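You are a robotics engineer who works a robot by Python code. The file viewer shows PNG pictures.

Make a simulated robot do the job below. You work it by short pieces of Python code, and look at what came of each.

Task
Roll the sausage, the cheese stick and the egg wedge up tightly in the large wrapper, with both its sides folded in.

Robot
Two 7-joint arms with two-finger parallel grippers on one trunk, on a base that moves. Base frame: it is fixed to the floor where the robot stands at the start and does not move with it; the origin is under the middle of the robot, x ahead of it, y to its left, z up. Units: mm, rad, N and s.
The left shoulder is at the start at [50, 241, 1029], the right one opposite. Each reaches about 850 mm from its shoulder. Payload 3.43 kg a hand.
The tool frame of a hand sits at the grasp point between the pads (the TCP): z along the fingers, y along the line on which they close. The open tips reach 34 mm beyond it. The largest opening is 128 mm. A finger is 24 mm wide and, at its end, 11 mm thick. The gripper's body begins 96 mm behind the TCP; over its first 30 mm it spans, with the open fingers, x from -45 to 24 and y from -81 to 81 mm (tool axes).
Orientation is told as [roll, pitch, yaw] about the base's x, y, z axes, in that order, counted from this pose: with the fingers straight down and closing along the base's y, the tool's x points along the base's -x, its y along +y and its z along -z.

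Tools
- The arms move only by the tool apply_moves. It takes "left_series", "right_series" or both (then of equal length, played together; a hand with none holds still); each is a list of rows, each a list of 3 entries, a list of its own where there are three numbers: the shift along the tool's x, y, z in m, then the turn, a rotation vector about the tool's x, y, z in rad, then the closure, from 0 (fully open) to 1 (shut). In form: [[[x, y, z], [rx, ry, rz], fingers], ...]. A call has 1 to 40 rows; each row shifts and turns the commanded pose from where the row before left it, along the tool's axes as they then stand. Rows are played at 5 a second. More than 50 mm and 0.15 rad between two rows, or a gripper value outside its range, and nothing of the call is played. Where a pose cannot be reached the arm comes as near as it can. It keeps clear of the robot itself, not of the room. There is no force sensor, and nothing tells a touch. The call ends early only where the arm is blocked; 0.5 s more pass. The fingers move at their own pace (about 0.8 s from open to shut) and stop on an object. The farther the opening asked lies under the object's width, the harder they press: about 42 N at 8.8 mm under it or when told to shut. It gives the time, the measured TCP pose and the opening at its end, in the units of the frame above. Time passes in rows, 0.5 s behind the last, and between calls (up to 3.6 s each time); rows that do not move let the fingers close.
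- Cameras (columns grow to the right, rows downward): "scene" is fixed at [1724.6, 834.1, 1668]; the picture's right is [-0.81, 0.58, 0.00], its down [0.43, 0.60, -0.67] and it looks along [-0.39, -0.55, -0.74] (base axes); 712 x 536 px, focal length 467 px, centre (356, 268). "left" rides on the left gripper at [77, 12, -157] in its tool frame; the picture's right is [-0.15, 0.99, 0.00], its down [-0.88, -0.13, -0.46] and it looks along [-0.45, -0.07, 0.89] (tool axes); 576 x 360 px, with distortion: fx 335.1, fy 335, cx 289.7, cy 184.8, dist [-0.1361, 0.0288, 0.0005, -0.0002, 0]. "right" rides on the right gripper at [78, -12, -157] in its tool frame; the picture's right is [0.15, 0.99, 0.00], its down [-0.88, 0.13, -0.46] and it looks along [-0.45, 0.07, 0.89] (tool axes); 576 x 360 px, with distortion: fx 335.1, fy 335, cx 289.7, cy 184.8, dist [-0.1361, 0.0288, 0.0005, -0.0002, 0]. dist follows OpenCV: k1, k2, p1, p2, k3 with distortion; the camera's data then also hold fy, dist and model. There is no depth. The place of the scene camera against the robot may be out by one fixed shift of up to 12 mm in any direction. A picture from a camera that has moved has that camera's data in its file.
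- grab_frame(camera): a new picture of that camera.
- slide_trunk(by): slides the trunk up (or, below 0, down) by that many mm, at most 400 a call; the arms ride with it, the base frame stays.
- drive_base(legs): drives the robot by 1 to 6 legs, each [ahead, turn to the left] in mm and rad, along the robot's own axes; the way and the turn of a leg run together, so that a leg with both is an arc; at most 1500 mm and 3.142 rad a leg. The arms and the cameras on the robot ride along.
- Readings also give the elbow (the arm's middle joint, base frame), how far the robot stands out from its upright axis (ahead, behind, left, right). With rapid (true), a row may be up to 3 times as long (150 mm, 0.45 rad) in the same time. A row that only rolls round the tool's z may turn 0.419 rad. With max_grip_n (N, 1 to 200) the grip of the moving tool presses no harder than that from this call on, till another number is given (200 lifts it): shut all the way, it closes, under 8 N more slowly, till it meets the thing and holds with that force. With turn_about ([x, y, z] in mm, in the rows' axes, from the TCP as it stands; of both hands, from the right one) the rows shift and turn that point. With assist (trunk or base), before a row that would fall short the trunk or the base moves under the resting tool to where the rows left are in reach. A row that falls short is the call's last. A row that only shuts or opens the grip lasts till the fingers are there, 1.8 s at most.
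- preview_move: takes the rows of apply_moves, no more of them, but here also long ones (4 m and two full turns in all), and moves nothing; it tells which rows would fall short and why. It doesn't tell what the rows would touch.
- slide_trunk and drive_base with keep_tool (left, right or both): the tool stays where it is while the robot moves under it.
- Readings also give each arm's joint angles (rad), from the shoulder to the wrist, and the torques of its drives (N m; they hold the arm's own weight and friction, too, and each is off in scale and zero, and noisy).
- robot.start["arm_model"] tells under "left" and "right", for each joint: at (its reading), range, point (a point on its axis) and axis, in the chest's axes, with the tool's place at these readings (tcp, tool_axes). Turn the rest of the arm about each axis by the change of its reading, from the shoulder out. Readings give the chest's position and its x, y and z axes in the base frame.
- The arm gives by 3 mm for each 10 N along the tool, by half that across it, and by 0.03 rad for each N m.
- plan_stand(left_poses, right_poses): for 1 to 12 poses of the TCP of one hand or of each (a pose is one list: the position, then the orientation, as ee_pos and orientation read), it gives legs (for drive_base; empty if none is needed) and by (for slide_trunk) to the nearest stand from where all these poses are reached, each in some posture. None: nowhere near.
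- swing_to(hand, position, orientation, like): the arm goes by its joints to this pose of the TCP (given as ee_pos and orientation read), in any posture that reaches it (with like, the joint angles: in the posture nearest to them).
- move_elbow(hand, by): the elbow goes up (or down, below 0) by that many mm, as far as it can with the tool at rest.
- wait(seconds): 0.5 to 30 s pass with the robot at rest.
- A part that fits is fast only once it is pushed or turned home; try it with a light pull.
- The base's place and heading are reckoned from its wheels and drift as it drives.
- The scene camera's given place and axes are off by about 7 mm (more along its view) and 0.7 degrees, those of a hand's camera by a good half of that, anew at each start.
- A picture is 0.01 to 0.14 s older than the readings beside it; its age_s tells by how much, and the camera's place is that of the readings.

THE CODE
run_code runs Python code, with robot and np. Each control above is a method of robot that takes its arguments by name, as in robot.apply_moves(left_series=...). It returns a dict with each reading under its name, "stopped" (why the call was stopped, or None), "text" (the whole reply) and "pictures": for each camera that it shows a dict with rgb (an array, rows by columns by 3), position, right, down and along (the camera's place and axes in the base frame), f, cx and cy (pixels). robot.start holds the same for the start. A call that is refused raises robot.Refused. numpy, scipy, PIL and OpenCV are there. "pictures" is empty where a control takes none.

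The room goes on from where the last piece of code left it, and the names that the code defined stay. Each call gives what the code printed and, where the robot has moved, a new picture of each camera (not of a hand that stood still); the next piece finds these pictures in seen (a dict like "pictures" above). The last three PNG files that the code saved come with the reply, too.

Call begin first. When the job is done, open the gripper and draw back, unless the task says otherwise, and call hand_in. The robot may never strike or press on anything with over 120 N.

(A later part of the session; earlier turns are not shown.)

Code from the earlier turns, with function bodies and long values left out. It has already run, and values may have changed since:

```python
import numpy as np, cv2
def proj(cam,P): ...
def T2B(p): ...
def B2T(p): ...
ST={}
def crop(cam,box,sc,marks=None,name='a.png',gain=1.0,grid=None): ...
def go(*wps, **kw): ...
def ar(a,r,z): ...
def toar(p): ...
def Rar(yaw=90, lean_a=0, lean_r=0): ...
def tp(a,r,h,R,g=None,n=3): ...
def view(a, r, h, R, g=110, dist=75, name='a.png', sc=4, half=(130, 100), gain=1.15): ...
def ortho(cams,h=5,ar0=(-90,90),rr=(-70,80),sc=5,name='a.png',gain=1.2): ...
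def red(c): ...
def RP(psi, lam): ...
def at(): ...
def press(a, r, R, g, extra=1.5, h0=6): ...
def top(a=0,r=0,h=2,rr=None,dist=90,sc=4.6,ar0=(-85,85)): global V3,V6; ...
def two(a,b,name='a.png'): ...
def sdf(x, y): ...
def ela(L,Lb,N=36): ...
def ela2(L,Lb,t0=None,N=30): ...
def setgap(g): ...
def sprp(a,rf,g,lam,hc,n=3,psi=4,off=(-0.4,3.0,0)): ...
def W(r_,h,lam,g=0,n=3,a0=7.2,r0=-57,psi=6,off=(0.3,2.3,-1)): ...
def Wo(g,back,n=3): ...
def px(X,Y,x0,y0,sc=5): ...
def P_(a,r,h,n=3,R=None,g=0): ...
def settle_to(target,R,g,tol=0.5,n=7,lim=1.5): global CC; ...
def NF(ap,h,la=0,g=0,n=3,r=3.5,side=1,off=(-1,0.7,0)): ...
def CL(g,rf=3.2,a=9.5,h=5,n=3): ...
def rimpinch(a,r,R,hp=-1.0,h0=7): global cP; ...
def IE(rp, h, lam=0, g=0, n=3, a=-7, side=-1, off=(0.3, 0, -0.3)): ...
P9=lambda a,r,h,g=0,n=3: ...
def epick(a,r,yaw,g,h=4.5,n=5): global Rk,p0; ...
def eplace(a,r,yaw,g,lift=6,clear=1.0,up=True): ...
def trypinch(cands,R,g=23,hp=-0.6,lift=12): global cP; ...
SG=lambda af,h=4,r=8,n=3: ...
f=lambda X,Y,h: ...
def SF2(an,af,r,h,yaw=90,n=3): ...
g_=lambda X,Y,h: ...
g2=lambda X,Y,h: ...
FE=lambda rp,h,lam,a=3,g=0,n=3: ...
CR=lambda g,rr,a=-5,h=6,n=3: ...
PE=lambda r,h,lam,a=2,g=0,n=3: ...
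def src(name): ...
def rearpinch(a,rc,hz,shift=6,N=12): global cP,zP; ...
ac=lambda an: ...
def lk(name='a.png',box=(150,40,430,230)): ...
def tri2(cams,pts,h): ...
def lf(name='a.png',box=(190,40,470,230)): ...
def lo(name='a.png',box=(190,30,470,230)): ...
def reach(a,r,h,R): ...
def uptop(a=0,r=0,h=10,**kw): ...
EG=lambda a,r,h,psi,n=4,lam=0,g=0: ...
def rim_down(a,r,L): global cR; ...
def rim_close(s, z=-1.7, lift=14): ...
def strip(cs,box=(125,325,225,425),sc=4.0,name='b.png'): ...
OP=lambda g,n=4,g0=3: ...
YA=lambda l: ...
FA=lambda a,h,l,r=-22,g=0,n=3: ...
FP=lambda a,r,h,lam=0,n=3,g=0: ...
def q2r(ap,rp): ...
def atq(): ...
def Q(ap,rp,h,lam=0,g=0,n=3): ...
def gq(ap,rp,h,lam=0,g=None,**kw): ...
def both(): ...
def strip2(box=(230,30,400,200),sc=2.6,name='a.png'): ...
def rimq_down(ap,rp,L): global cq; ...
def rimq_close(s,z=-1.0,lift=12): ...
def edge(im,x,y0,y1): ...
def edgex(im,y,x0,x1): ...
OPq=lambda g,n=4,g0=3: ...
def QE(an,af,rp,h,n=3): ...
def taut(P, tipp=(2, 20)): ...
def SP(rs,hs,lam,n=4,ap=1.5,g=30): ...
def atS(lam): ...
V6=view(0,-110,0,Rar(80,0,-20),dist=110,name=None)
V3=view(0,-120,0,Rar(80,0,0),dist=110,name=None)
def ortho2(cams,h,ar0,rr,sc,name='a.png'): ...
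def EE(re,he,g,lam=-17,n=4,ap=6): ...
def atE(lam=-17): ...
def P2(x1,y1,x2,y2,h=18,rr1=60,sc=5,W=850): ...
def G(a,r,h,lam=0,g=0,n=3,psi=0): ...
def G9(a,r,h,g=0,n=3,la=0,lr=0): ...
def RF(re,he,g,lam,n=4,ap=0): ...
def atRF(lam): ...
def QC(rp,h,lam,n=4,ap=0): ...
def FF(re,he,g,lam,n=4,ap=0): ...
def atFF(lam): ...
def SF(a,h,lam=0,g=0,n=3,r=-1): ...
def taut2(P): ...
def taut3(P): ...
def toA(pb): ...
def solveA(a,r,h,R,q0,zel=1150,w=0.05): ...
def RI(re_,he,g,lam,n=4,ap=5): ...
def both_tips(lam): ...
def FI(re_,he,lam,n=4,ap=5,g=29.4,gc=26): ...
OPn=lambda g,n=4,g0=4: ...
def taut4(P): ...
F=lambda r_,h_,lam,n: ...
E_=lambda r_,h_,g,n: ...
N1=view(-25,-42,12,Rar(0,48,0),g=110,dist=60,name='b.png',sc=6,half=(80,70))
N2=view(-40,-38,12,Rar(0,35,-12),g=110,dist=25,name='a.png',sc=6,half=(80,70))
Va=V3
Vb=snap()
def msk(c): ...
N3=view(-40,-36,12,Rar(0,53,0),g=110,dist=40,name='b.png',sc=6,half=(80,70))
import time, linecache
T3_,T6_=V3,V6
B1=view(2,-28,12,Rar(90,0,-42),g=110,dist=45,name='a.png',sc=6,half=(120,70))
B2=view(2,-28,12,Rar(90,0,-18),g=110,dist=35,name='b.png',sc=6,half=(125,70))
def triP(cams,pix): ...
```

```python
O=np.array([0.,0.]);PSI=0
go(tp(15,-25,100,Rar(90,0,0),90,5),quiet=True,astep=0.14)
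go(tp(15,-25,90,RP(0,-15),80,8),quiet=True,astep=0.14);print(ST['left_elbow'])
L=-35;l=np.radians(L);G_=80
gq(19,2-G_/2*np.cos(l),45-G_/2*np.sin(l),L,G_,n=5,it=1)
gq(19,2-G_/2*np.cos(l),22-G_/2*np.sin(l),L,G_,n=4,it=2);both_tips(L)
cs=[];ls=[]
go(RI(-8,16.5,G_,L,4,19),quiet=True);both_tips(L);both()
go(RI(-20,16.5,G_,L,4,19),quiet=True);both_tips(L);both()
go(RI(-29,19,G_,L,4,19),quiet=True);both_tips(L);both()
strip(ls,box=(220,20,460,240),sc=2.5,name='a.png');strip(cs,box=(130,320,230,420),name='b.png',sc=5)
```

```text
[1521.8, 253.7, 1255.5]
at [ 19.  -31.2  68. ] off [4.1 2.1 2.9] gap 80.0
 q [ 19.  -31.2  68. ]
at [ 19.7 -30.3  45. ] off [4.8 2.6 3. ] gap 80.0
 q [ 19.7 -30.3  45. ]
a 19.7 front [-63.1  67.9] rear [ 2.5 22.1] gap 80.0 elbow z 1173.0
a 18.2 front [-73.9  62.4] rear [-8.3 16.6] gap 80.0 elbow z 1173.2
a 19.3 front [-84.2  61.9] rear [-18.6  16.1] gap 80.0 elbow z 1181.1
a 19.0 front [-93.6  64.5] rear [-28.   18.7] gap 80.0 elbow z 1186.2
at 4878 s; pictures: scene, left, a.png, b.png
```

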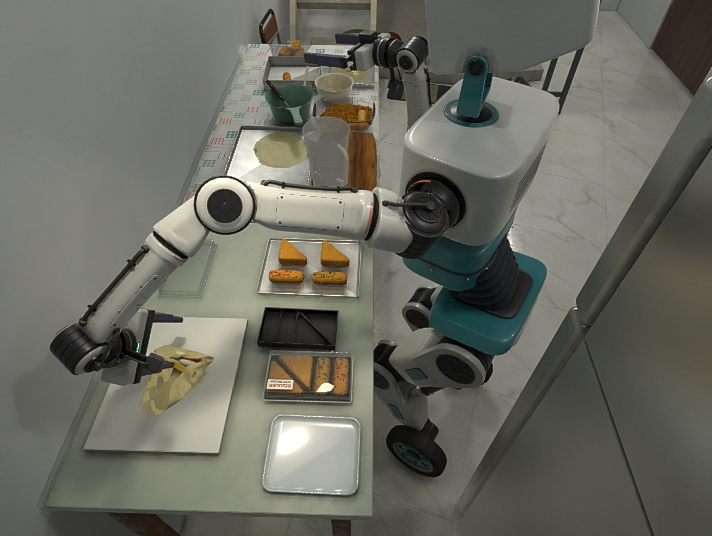

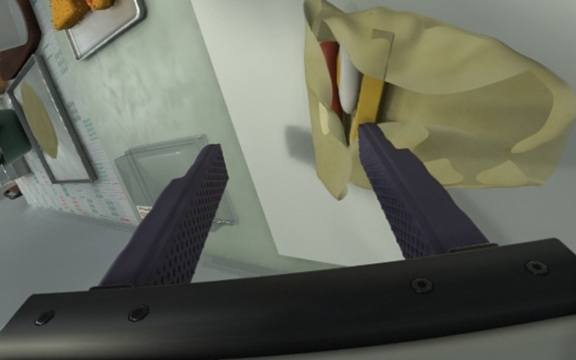

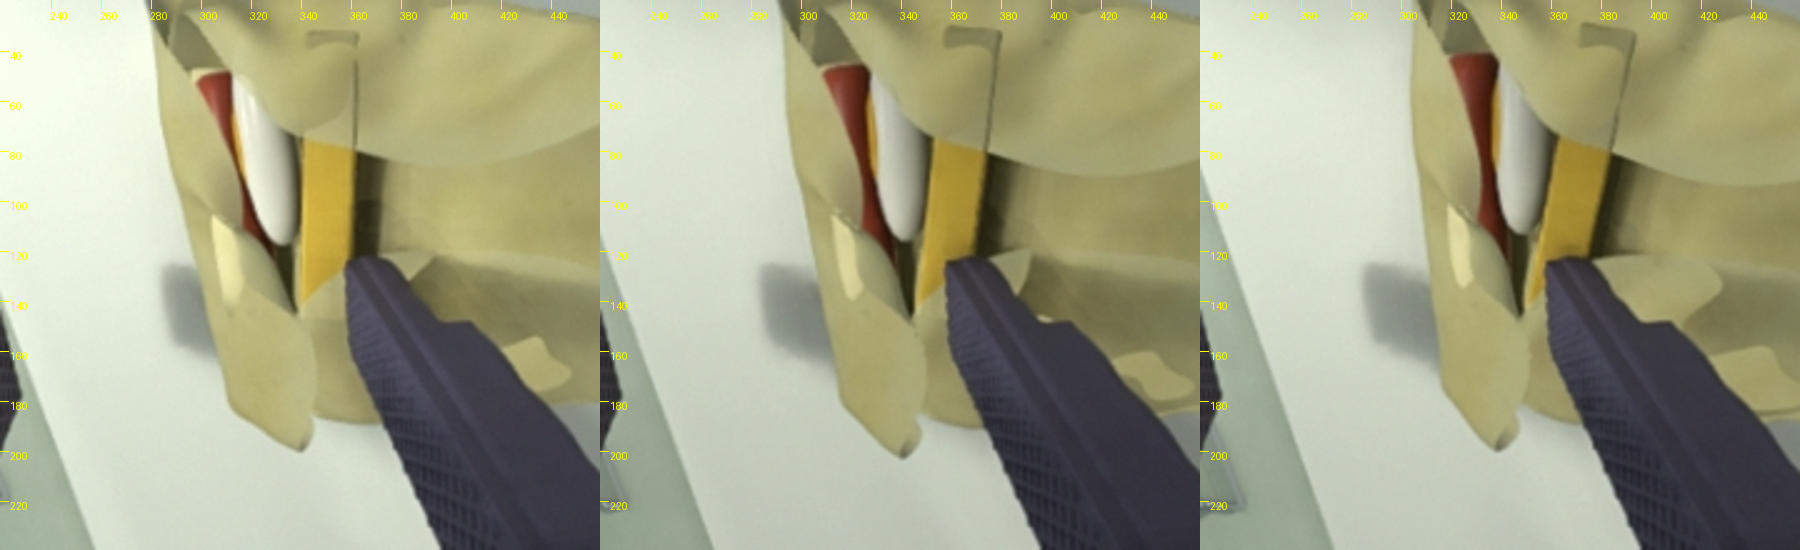

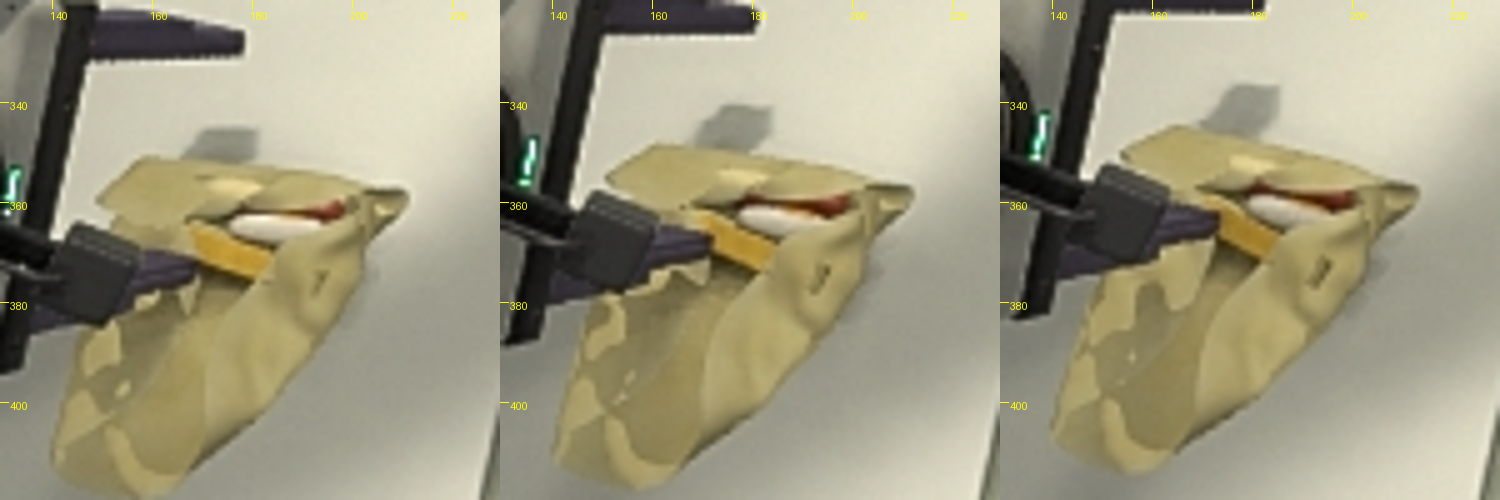

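```python
go(RI(-24,26,G_,L,3,19),RI(-20,55,G_,-25,4,19),quiet=True)
go(tp(10,-25,95,RP(0,0),80,5),quiet=True,astep=0.14)
uptop(2,-15,h=12,rr=(-85,90),ar0=(-85,85),sc=5)
```

```text
at 4887 s; pictures: scene, left, a.png
```

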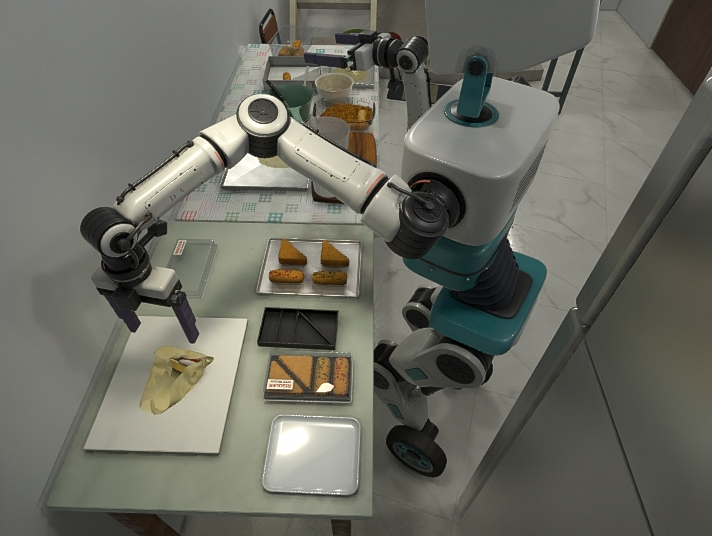

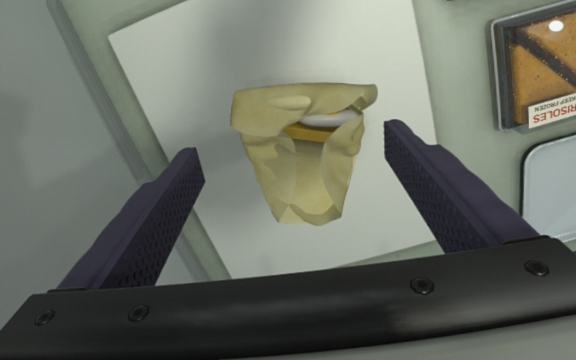

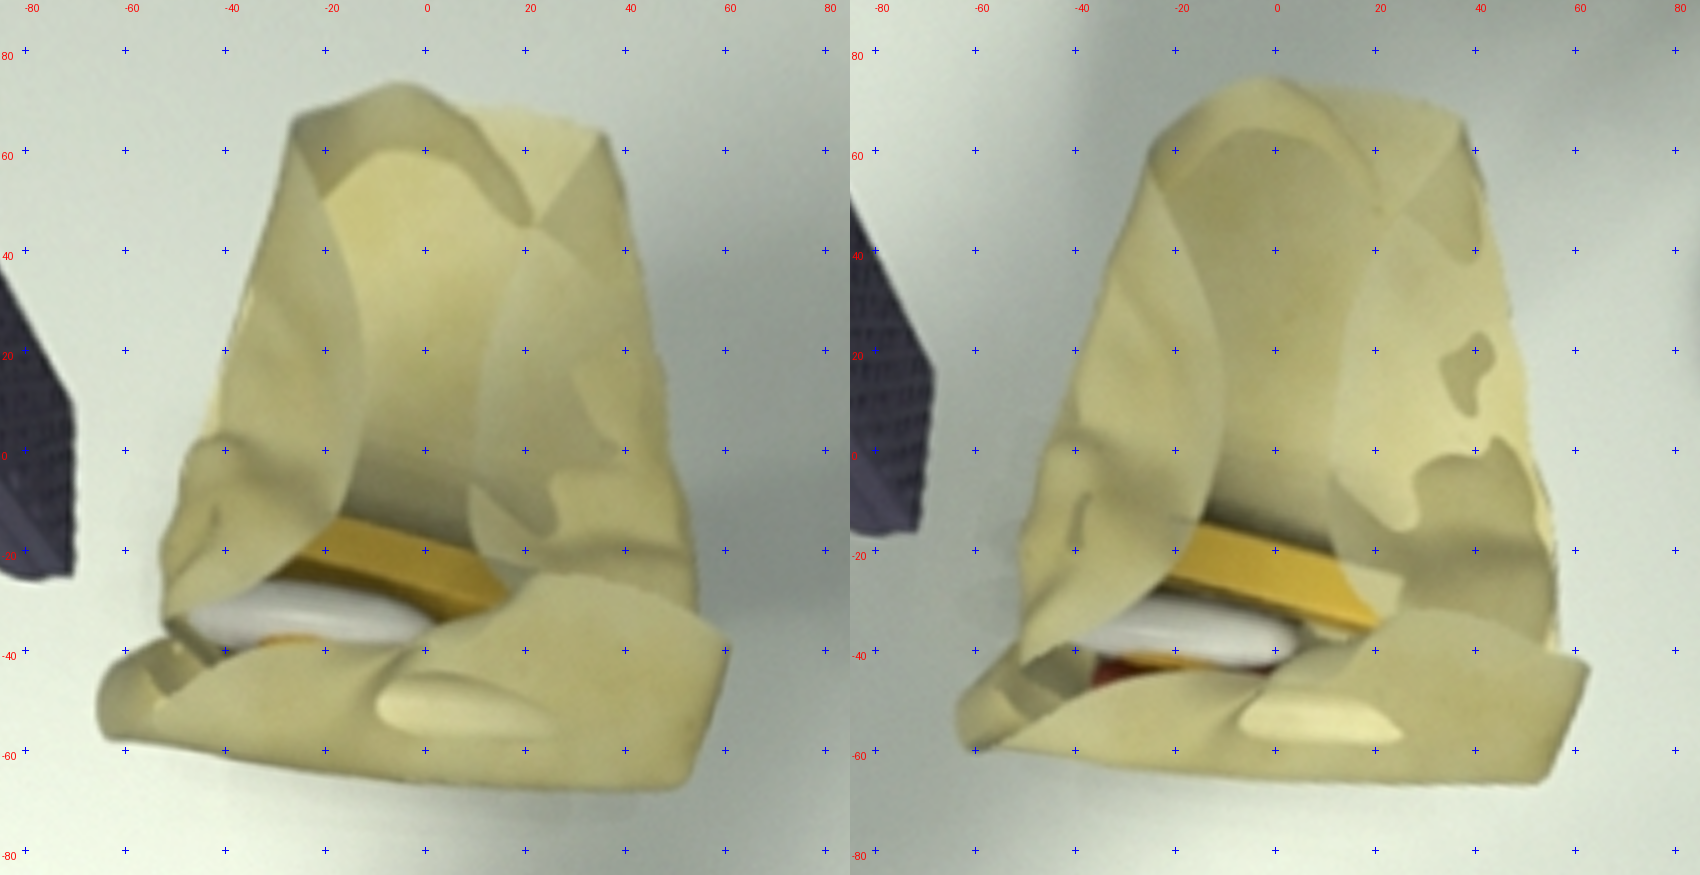

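```python
O=np.array([2.,-30.]);PSI=-6
x=q2r(15,-20)
go(tp(x[0],x[1],90,RP(PSI,-6),60,8),quiet=True,astep=0.14);print(ST['left_elbow'])
L=-6;l=np.radians(L);G_=80
gq(15,18-G_/2*np.cos(l),45-G_/2*np.sin(l),L,G_,n=5,it=1)
gq(15,18-G_/2*np.cos(l),24-G_/2*np.sin(l),L,G_,n=4,it=2);both_tips(L)
cs=[];ls=[]
go(RI(10,17.5,G_,L,4,15),quiet=True);both_tips(L);both()
go(RI(-2,17,G_,L,4,15),quiet=True);both_tips(L);both()
go(RI(-10,18,G_,L,4,15),quiet=True);both_tips(L);both()
strip(ls,box=(220,20,460,240),sc=2.5,name='a.png');strip(cs,box=(130,320,230,420),name='b.png',sc=5)
```

```text
[1468.6, 193.0, 1248.3]
at [ 13.9 -53.4  47.5] off [4.1 2.4 1.3] gap 80.2
 q [ 14.3 -22.   47.5]
at [ 14.9 -53.3  27.9] off [5.6 2.  1.9] gap 80.2
 q [ 15.3 -21.8  27.9]
a 15.3 front [-61.7  32.1] rear [18.1 23.7] gap 80.2 elbow z 1219.5
a 14.6 front [-68.6  25.8] rear [11.2 17.4] gap 80.2 elbow z 1216.7
a 14.6 front [-80.7  26.1] rear [-0.9 17.7] gap 80.2 elbow z 1220.6
a 14.2 front [-89.1  28.2] rear [-9.3 19.8] gap 80.2 elbow z 1219.7
at 4896 s; pictures: scene, left, a.png, b.png
```

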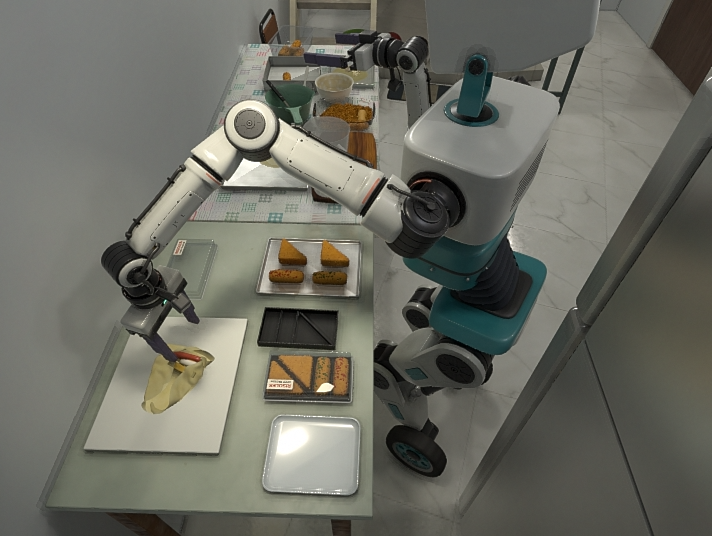

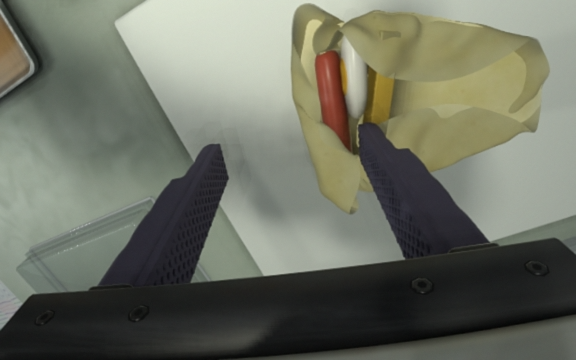

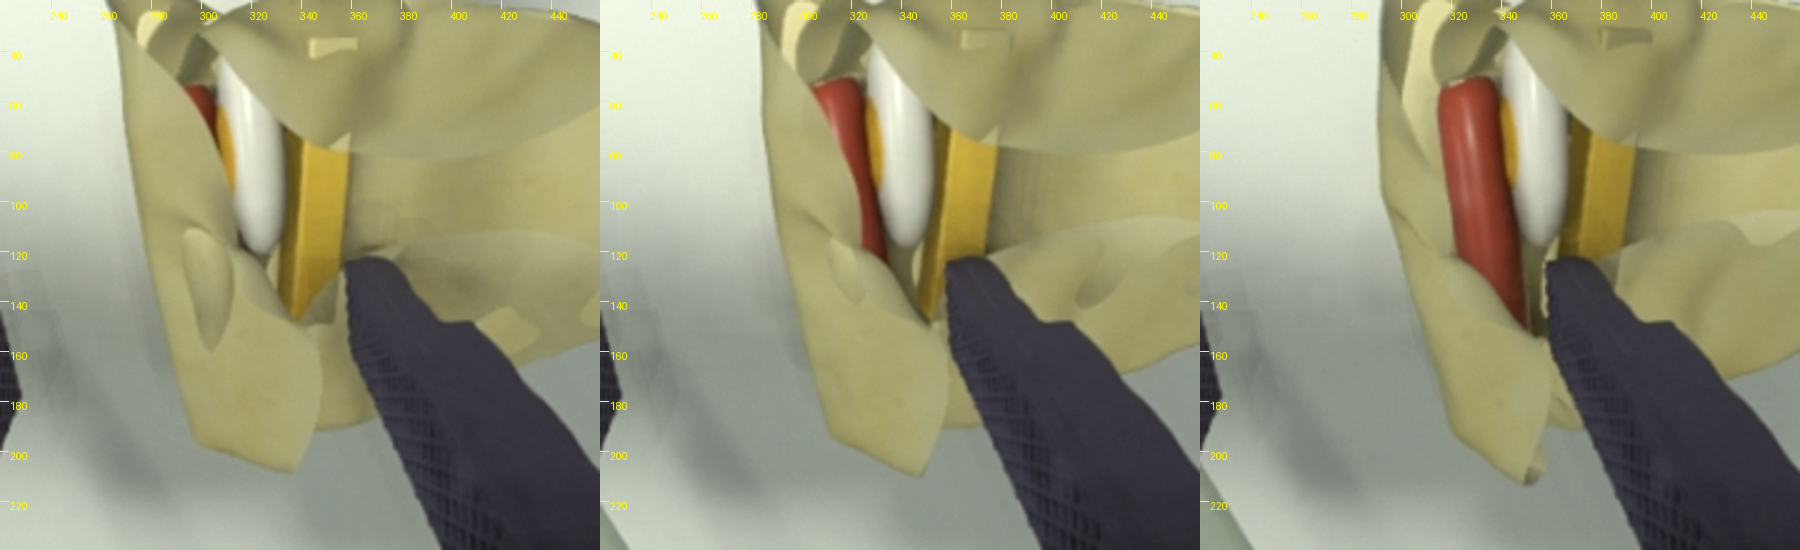

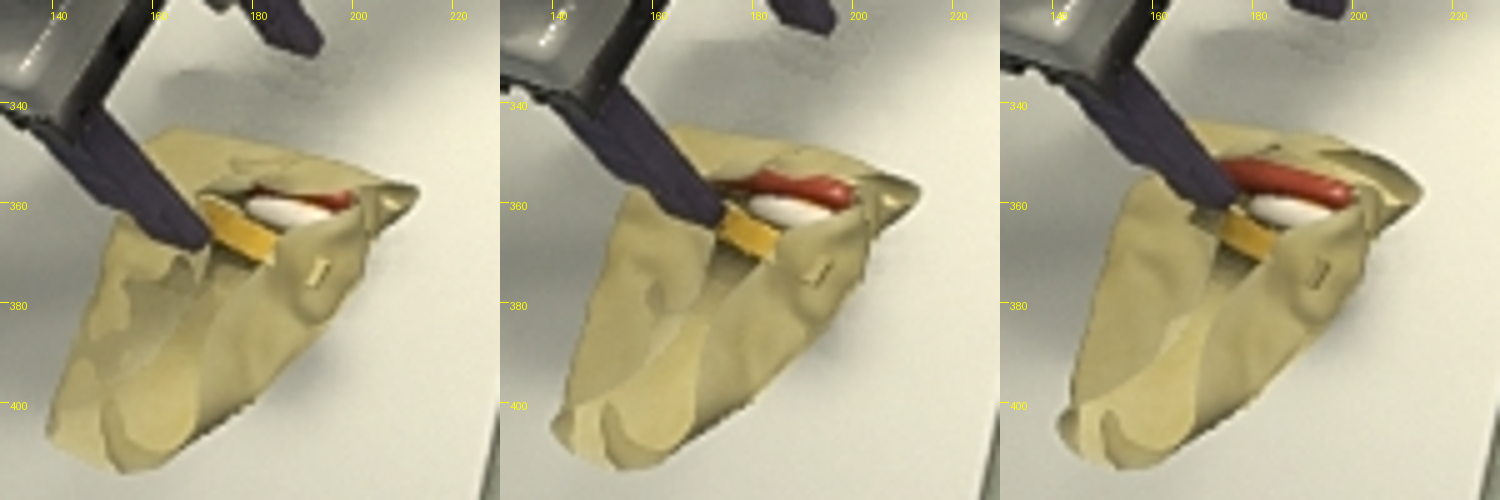

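```python
go(RI(-9,30,G_,L,3,15),RI(-9,60,G_,L,4,15),quiet=True)
uptop(2,-20,h=12,rr=(-95,80),ar0=(-85,85),sc=5)
```

```text
at 4904 s; pictures: scene, left, a.png
```

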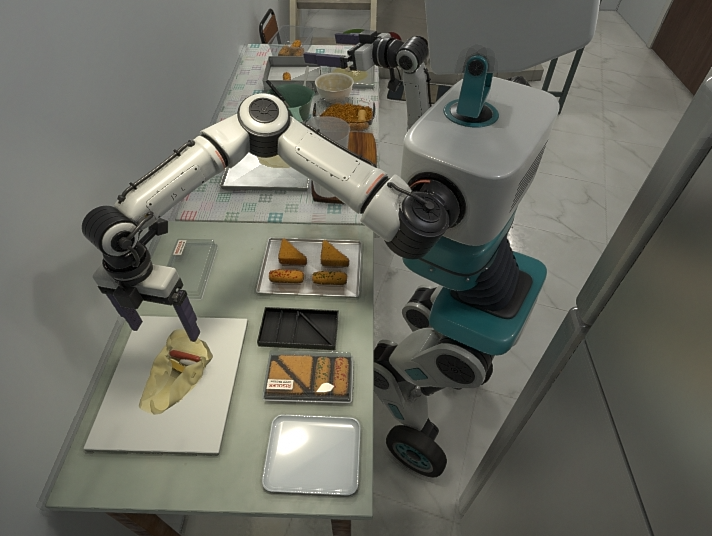

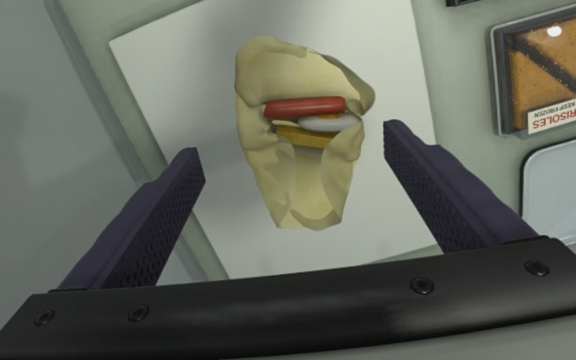

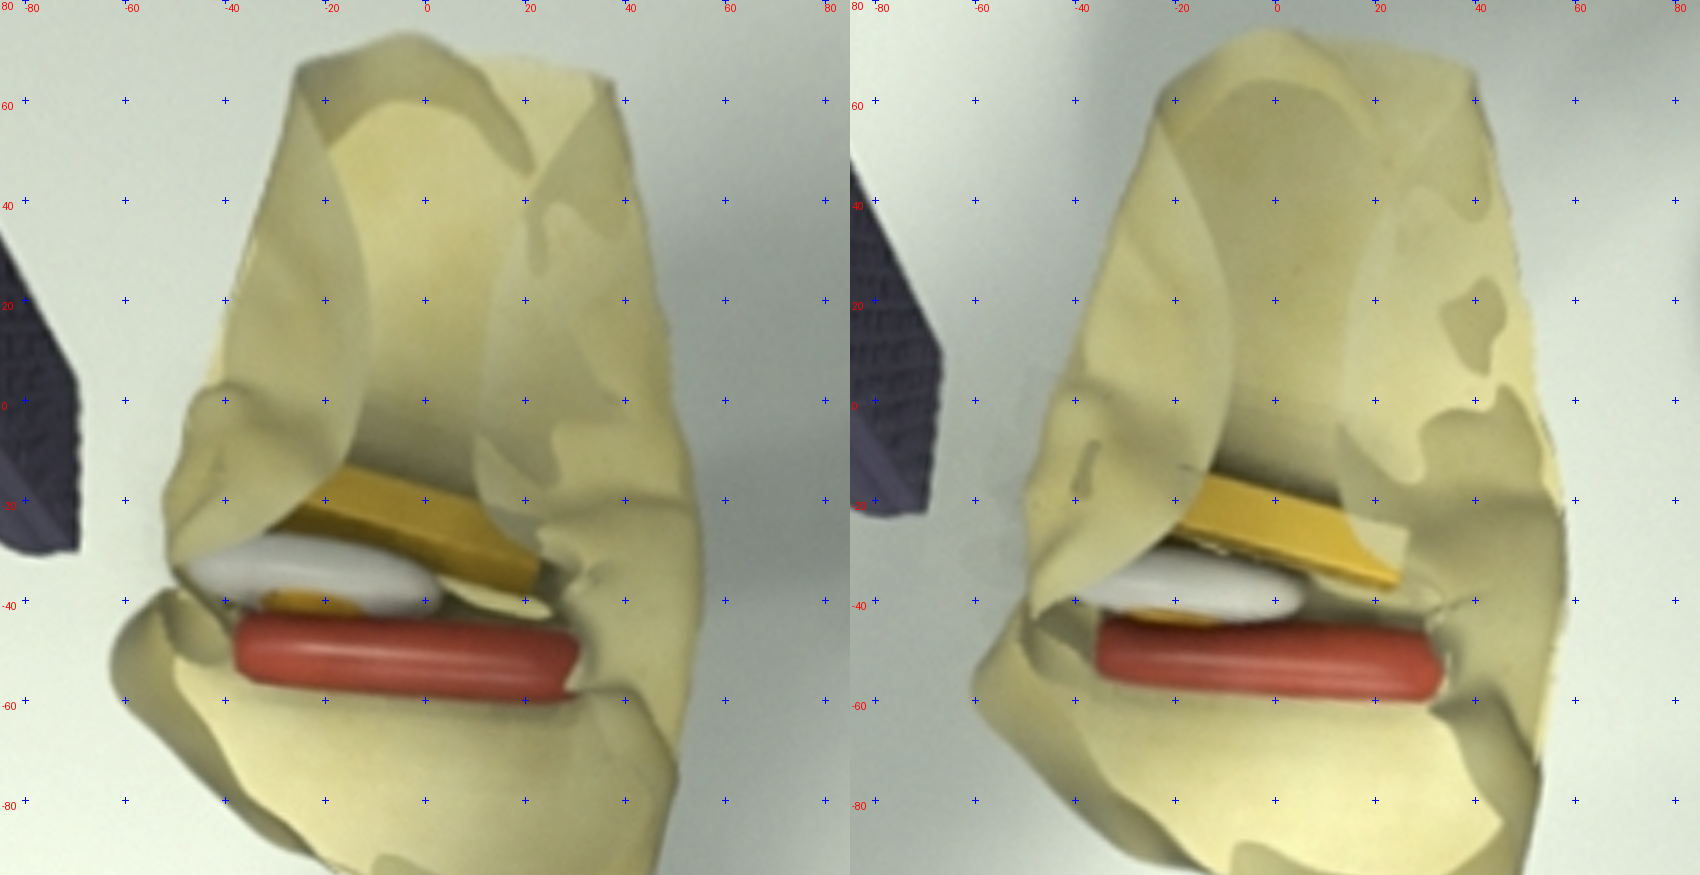

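```python
top(0,-45,h=6,rr=(-125,85),ar0=(-80,80),sc=4.6)
B3=view(-5,-35,10,Rar(90,0,-10),g=110,dist=35,name='b.png',sc=6,half=(125,80));print(ST['left_elbow'])
```

```text
[1478.4, 179.0, 1196.6]
at 4907 s; pictures: scene, left, a.png, b.png
```

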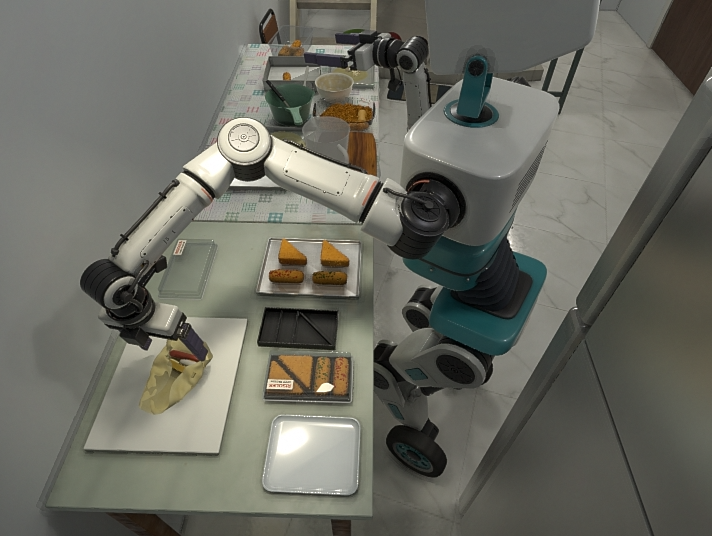

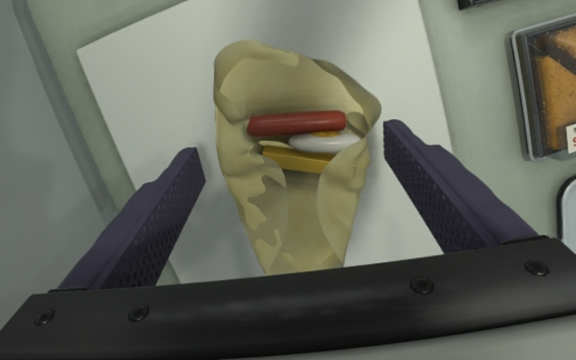

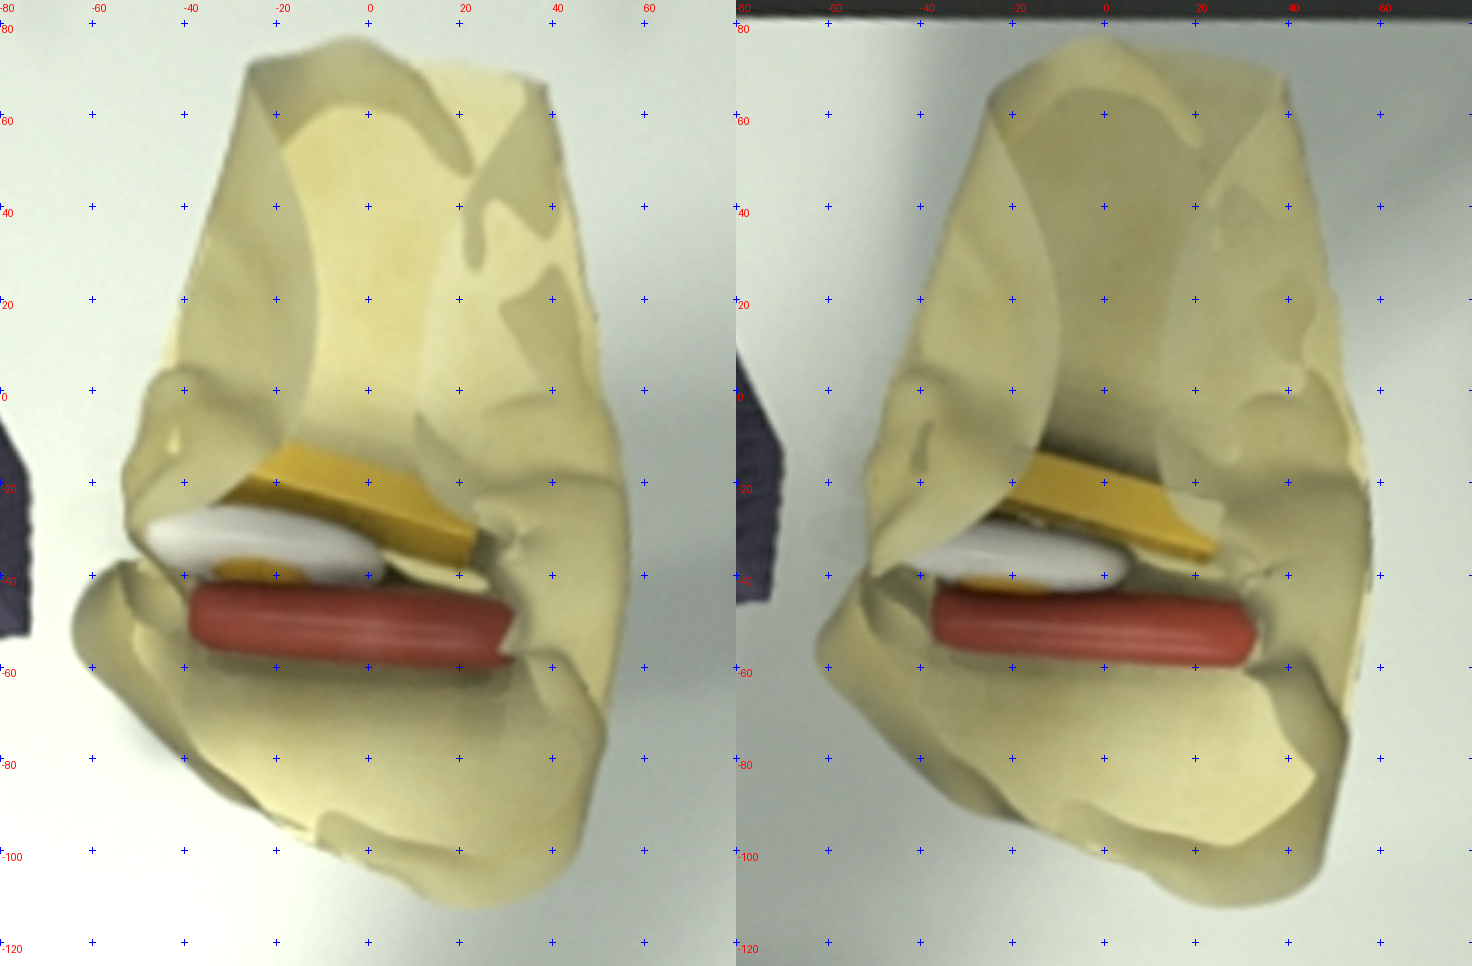

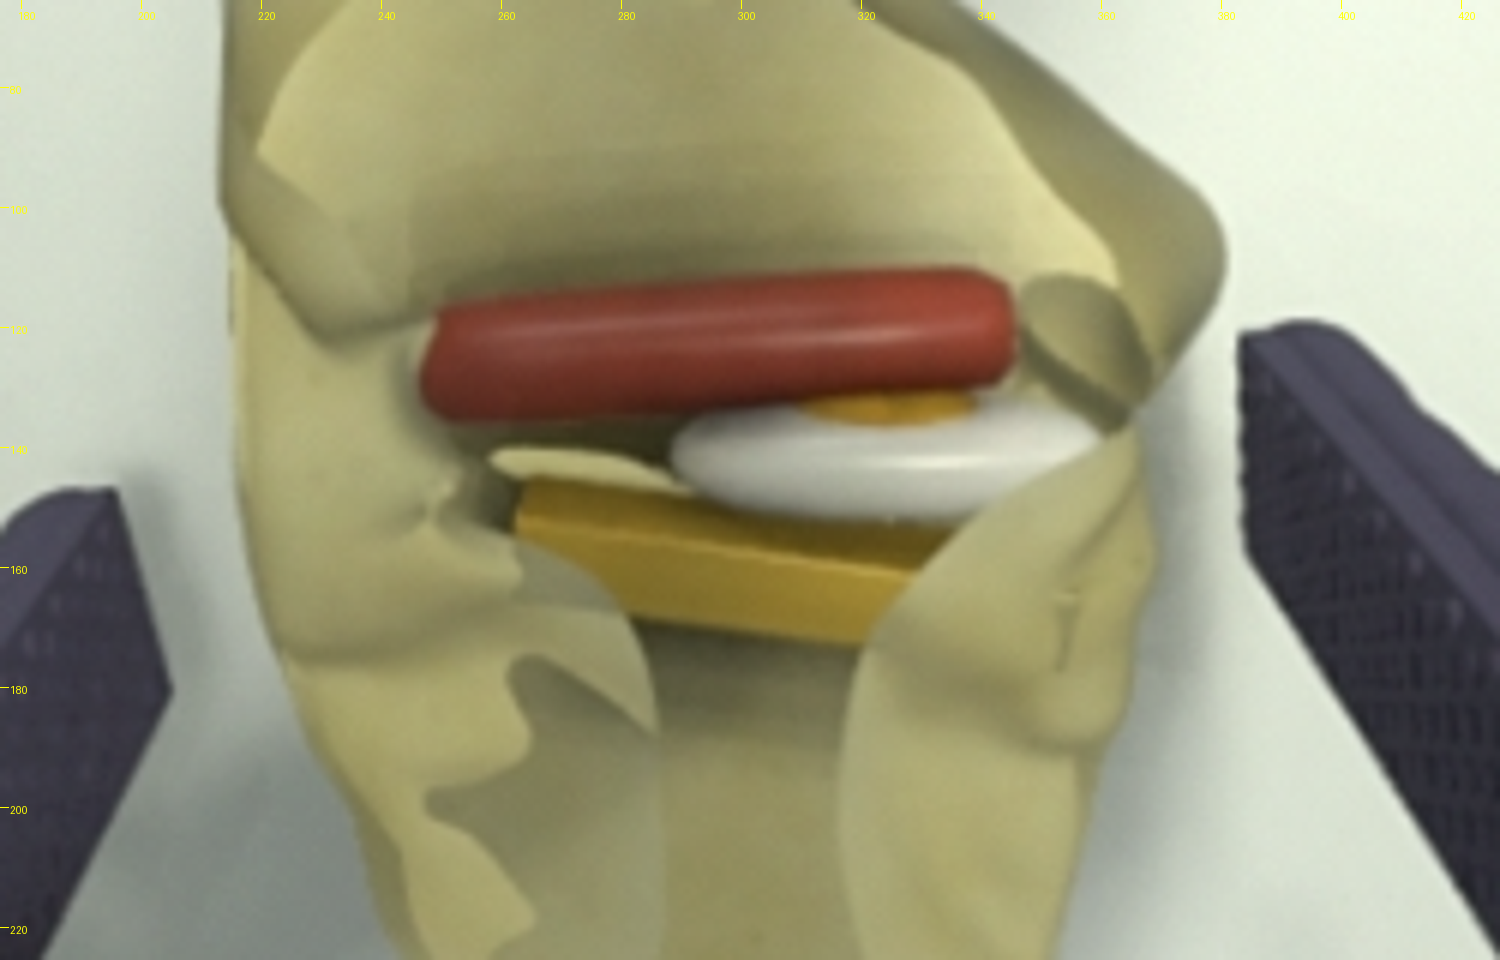

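```python
cams={k:v for k,v in globals().items() if isinstance(v,dict) and 'rgb' in v}
for k,v in cams.items():
    o=np.array(toar(B2T(np.array(v['position']))),float);o[2]-=793.2
    print(k,np.round(o),end='; ')
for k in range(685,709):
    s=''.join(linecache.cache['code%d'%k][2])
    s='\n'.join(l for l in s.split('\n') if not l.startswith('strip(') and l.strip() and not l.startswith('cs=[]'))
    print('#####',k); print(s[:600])
crop(N3,(200,90,400,260),6,name='a.png',gain=1.2,grid=20)
```

```text
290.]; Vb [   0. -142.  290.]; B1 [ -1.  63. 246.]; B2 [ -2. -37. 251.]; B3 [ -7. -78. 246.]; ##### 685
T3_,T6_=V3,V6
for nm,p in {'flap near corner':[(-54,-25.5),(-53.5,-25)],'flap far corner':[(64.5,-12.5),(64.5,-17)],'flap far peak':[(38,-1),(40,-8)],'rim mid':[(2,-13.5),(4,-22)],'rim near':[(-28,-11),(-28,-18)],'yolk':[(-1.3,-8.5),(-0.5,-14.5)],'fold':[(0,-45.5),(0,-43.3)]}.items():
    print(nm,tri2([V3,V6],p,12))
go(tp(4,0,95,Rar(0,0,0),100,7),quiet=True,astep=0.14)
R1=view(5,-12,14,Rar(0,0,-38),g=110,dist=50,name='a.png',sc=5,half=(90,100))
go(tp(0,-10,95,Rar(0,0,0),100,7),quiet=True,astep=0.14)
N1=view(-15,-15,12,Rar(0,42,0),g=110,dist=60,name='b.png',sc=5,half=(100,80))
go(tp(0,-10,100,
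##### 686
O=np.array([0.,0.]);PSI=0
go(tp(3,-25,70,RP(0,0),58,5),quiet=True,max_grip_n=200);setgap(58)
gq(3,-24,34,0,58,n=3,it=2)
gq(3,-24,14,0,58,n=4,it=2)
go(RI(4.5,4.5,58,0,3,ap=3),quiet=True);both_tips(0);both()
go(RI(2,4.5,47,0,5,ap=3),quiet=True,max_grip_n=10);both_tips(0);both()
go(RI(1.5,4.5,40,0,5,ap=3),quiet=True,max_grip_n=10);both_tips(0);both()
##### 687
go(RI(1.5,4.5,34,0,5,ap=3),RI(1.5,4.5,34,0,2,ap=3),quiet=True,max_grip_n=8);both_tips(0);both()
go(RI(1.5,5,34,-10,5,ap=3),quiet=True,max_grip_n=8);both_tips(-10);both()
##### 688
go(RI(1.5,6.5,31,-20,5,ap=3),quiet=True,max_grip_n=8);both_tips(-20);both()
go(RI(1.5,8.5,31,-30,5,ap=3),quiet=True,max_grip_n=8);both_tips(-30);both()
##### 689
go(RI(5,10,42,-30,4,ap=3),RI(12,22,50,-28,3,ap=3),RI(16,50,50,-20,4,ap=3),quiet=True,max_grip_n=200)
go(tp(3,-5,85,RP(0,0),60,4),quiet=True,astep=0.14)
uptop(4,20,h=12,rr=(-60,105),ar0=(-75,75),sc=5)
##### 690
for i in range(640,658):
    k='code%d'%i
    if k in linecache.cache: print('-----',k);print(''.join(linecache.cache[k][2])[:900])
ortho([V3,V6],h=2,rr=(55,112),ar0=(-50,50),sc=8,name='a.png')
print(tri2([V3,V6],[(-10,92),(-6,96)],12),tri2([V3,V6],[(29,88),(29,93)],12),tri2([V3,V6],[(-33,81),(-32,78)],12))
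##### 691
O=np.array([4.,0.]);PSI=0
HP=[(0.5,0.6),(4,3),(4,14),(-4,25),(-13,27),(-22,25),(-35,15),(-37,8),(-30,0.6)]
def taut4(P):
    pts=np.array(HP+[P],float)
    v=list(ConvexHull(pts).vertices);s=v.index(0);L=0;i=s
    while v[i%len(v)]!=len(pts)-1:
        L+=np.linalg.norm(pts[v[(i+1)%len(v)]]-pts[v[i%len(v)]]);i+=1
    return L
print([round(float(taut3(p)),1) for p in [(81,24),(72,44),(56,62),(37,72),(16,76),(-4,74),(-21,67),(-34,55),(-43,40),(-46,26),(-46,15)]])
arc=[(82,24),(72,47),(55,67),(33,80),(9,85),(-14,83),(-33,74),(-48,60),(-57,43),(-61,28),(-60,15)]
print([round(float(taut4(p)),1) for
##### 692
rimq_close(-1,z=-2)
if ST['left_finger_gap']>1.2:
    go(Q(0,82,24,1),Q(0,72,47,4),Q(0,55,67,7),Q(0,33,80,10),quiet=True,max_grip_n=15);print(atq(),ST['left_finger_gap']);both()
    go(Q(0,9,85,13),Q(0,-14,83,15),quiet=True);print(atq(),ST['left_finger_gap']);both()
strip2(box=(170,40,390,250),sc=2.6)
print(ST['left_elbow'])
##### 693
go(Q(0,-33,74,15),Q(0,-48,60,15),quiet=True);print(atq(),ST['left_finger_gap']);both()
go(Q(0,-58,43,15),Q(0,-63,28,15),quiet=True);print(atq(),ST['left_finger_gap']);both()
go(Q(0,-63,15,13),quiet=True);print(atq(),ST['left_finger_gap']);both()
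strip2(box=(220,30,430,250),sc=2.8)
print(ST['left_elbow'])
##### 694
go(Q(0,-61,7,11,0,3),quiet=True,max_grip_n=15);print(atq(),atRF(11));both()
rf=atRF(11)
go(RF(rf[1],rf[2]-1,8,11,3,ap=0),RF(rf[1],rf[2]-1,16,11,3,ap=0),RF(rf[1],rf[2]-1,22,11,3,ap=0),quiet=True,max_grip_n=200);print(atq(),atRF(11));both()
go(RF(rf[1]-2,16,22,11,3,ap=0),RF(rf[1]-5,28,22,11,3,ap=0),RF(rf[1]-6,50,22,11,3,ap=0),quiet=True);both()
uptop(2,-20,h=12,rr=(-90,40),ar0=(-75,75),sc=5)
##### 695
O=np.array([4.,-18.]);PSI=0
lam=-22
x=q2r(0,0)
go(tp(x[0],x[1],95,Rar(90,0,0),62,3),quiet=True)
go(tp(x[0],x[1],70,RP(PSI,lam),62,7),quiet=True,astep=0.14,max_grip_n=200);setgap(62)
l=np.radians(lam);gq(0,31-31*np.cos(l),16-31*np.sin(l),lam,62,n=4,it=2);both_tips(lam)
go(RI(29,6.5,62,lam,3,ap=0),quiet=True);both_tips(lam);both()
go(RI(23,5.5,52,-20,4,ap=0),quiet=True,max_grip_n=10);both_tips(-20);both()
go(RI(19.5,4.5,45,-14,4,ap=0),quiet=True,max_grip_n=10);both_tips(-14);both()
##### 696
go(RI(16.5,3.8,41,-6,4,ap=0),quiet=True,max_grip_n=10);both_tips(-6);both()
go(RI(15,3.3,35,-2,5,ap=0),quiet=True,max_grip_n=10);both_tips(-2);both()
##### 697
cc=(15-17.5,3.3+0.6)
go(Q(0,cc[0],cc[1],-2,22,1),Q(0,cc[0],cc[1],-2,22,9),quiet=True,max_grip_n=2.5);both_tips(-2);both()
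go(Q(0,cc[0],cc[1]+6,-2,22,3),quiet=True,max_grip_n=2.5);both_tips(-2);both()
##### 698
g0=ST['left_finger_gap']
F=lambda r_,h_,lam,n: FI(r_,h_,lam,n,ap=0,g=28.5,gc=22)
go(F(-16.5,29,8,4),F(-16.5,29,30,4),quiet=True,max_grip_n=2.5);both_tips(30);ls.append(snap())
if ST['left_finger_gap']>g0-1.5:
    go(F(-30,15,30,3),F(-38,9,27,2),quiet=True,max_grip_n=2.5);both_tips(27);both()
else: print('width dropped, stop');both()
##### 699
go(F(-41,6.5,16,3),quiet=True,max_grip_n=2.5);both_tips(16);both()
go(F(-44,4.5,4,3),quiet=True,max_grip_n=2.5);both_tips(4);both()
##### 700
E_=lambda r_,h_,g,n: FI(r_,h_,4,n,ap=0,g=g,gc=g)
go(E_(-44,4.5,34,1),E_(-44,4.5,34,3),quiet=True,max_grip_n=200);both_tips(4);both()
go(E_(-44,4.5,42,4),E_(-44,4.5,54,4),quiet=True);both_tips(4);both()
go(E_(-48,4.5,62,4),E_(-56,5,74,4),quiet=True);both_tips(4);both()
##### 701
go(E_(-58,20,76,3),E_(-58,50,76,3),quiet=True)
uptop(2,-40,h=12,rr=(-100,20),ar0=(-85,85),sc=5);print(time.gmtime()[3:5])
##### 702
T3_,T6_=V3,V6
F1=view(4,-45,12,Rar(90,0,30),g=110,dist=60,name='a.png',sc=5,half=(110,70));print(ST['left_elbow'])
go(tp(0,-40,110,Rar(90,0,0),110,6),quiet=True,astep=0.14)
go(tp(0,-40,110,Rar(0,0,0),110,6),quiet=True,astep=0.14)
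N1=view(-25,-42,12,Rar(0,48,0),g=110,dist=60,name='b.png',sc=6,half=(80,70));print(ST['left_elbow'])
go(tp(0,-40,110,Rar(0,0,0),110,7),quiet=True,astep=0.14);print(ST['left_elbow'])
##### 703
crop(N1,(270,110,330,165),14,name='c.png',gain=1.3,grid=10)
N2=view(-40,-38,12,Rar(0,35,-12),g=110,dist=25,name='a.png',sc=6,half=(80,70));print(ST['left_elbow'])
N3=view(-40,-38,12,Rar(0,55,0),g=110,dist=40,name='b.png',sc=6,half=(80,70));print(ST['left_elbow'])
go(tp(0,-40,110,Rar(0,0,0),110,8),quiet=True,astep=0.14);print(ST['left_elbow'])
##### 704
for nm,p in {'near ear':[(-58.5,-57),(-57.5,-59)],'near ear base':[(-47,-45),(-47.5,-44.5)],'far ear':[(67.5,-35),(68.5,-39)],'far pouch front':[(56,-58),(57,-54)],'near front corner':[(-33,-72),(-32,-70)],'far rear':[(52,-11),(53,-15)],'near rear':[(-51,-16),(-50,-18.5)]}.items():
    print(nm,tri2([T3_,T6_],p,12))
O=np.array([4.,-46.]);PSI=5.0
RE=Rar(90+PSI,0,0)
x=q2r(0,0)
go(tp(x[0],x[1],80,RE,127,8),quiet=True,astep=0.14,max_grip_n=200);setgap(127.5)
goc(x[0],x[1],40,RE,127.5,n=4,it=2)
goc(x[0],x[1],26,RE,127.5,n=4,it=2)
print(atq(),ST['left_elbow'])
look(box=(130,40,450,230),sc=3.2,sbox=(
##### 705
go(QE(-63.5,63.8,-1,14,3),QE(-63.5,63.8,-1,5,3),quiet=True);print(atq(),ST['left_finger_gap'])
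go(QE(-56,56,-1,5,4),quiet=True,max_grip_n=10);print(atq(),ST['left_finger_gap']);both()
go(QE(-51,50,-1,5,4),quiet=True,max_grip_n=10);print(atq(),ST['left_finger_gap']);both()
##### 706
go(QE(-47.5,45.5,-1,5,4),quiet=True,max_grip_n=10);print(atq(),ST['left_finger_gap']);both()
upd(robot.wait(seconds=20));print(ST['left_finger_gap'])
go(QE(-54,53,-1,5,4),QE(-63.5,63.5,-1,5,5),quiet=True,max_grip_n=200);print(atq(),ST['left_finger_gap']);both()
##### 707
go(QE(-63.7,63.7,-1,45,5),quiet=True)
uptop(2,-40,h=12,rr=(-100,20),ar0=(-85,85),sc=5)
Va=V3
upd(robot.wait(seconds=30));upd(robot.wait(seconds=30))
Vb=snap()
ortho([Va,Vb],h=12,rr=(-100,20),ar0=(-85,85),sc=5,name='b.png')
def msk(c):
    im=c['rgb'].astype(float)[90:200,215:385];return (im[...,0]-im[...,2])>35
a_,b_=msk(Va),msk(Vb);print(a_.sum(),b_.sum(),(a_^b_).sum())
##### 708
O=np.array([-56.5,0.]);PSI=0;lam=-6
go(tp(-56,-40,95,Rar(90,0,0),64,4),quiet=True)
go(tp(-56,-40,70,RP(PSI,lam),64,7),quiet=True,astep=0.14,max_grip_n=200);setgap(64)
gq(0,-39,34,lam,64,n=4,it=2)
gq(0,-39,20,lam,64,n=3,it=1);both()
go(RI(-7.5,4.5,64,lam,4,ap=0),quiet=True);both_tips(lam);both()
at 4907 s; pictures: a.png
```

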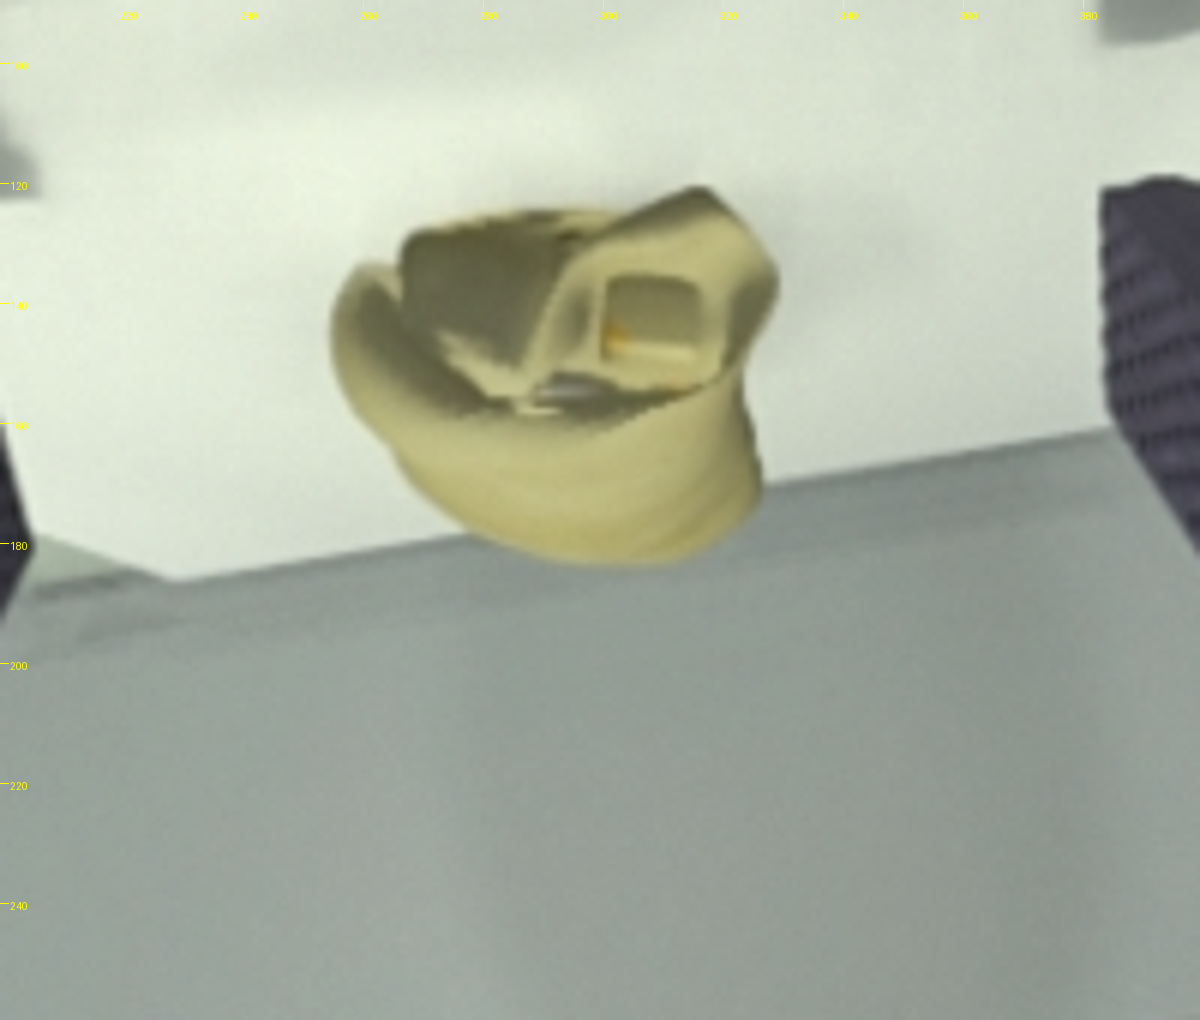

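```python
crop(N1,(230,90,380,210),7,name='a.png',gain=1.25,grid=20)
crop(N2,(220,80,400,230),6,name='b.png',gain=1.25,grid=20)
ortho([Va,Vb],h=12,rr=(-100,20),ar0=(-85,85),sc=5,name='c.png')
```

```text
at 4907 s; pictures: a.png, b.png, c.png
```

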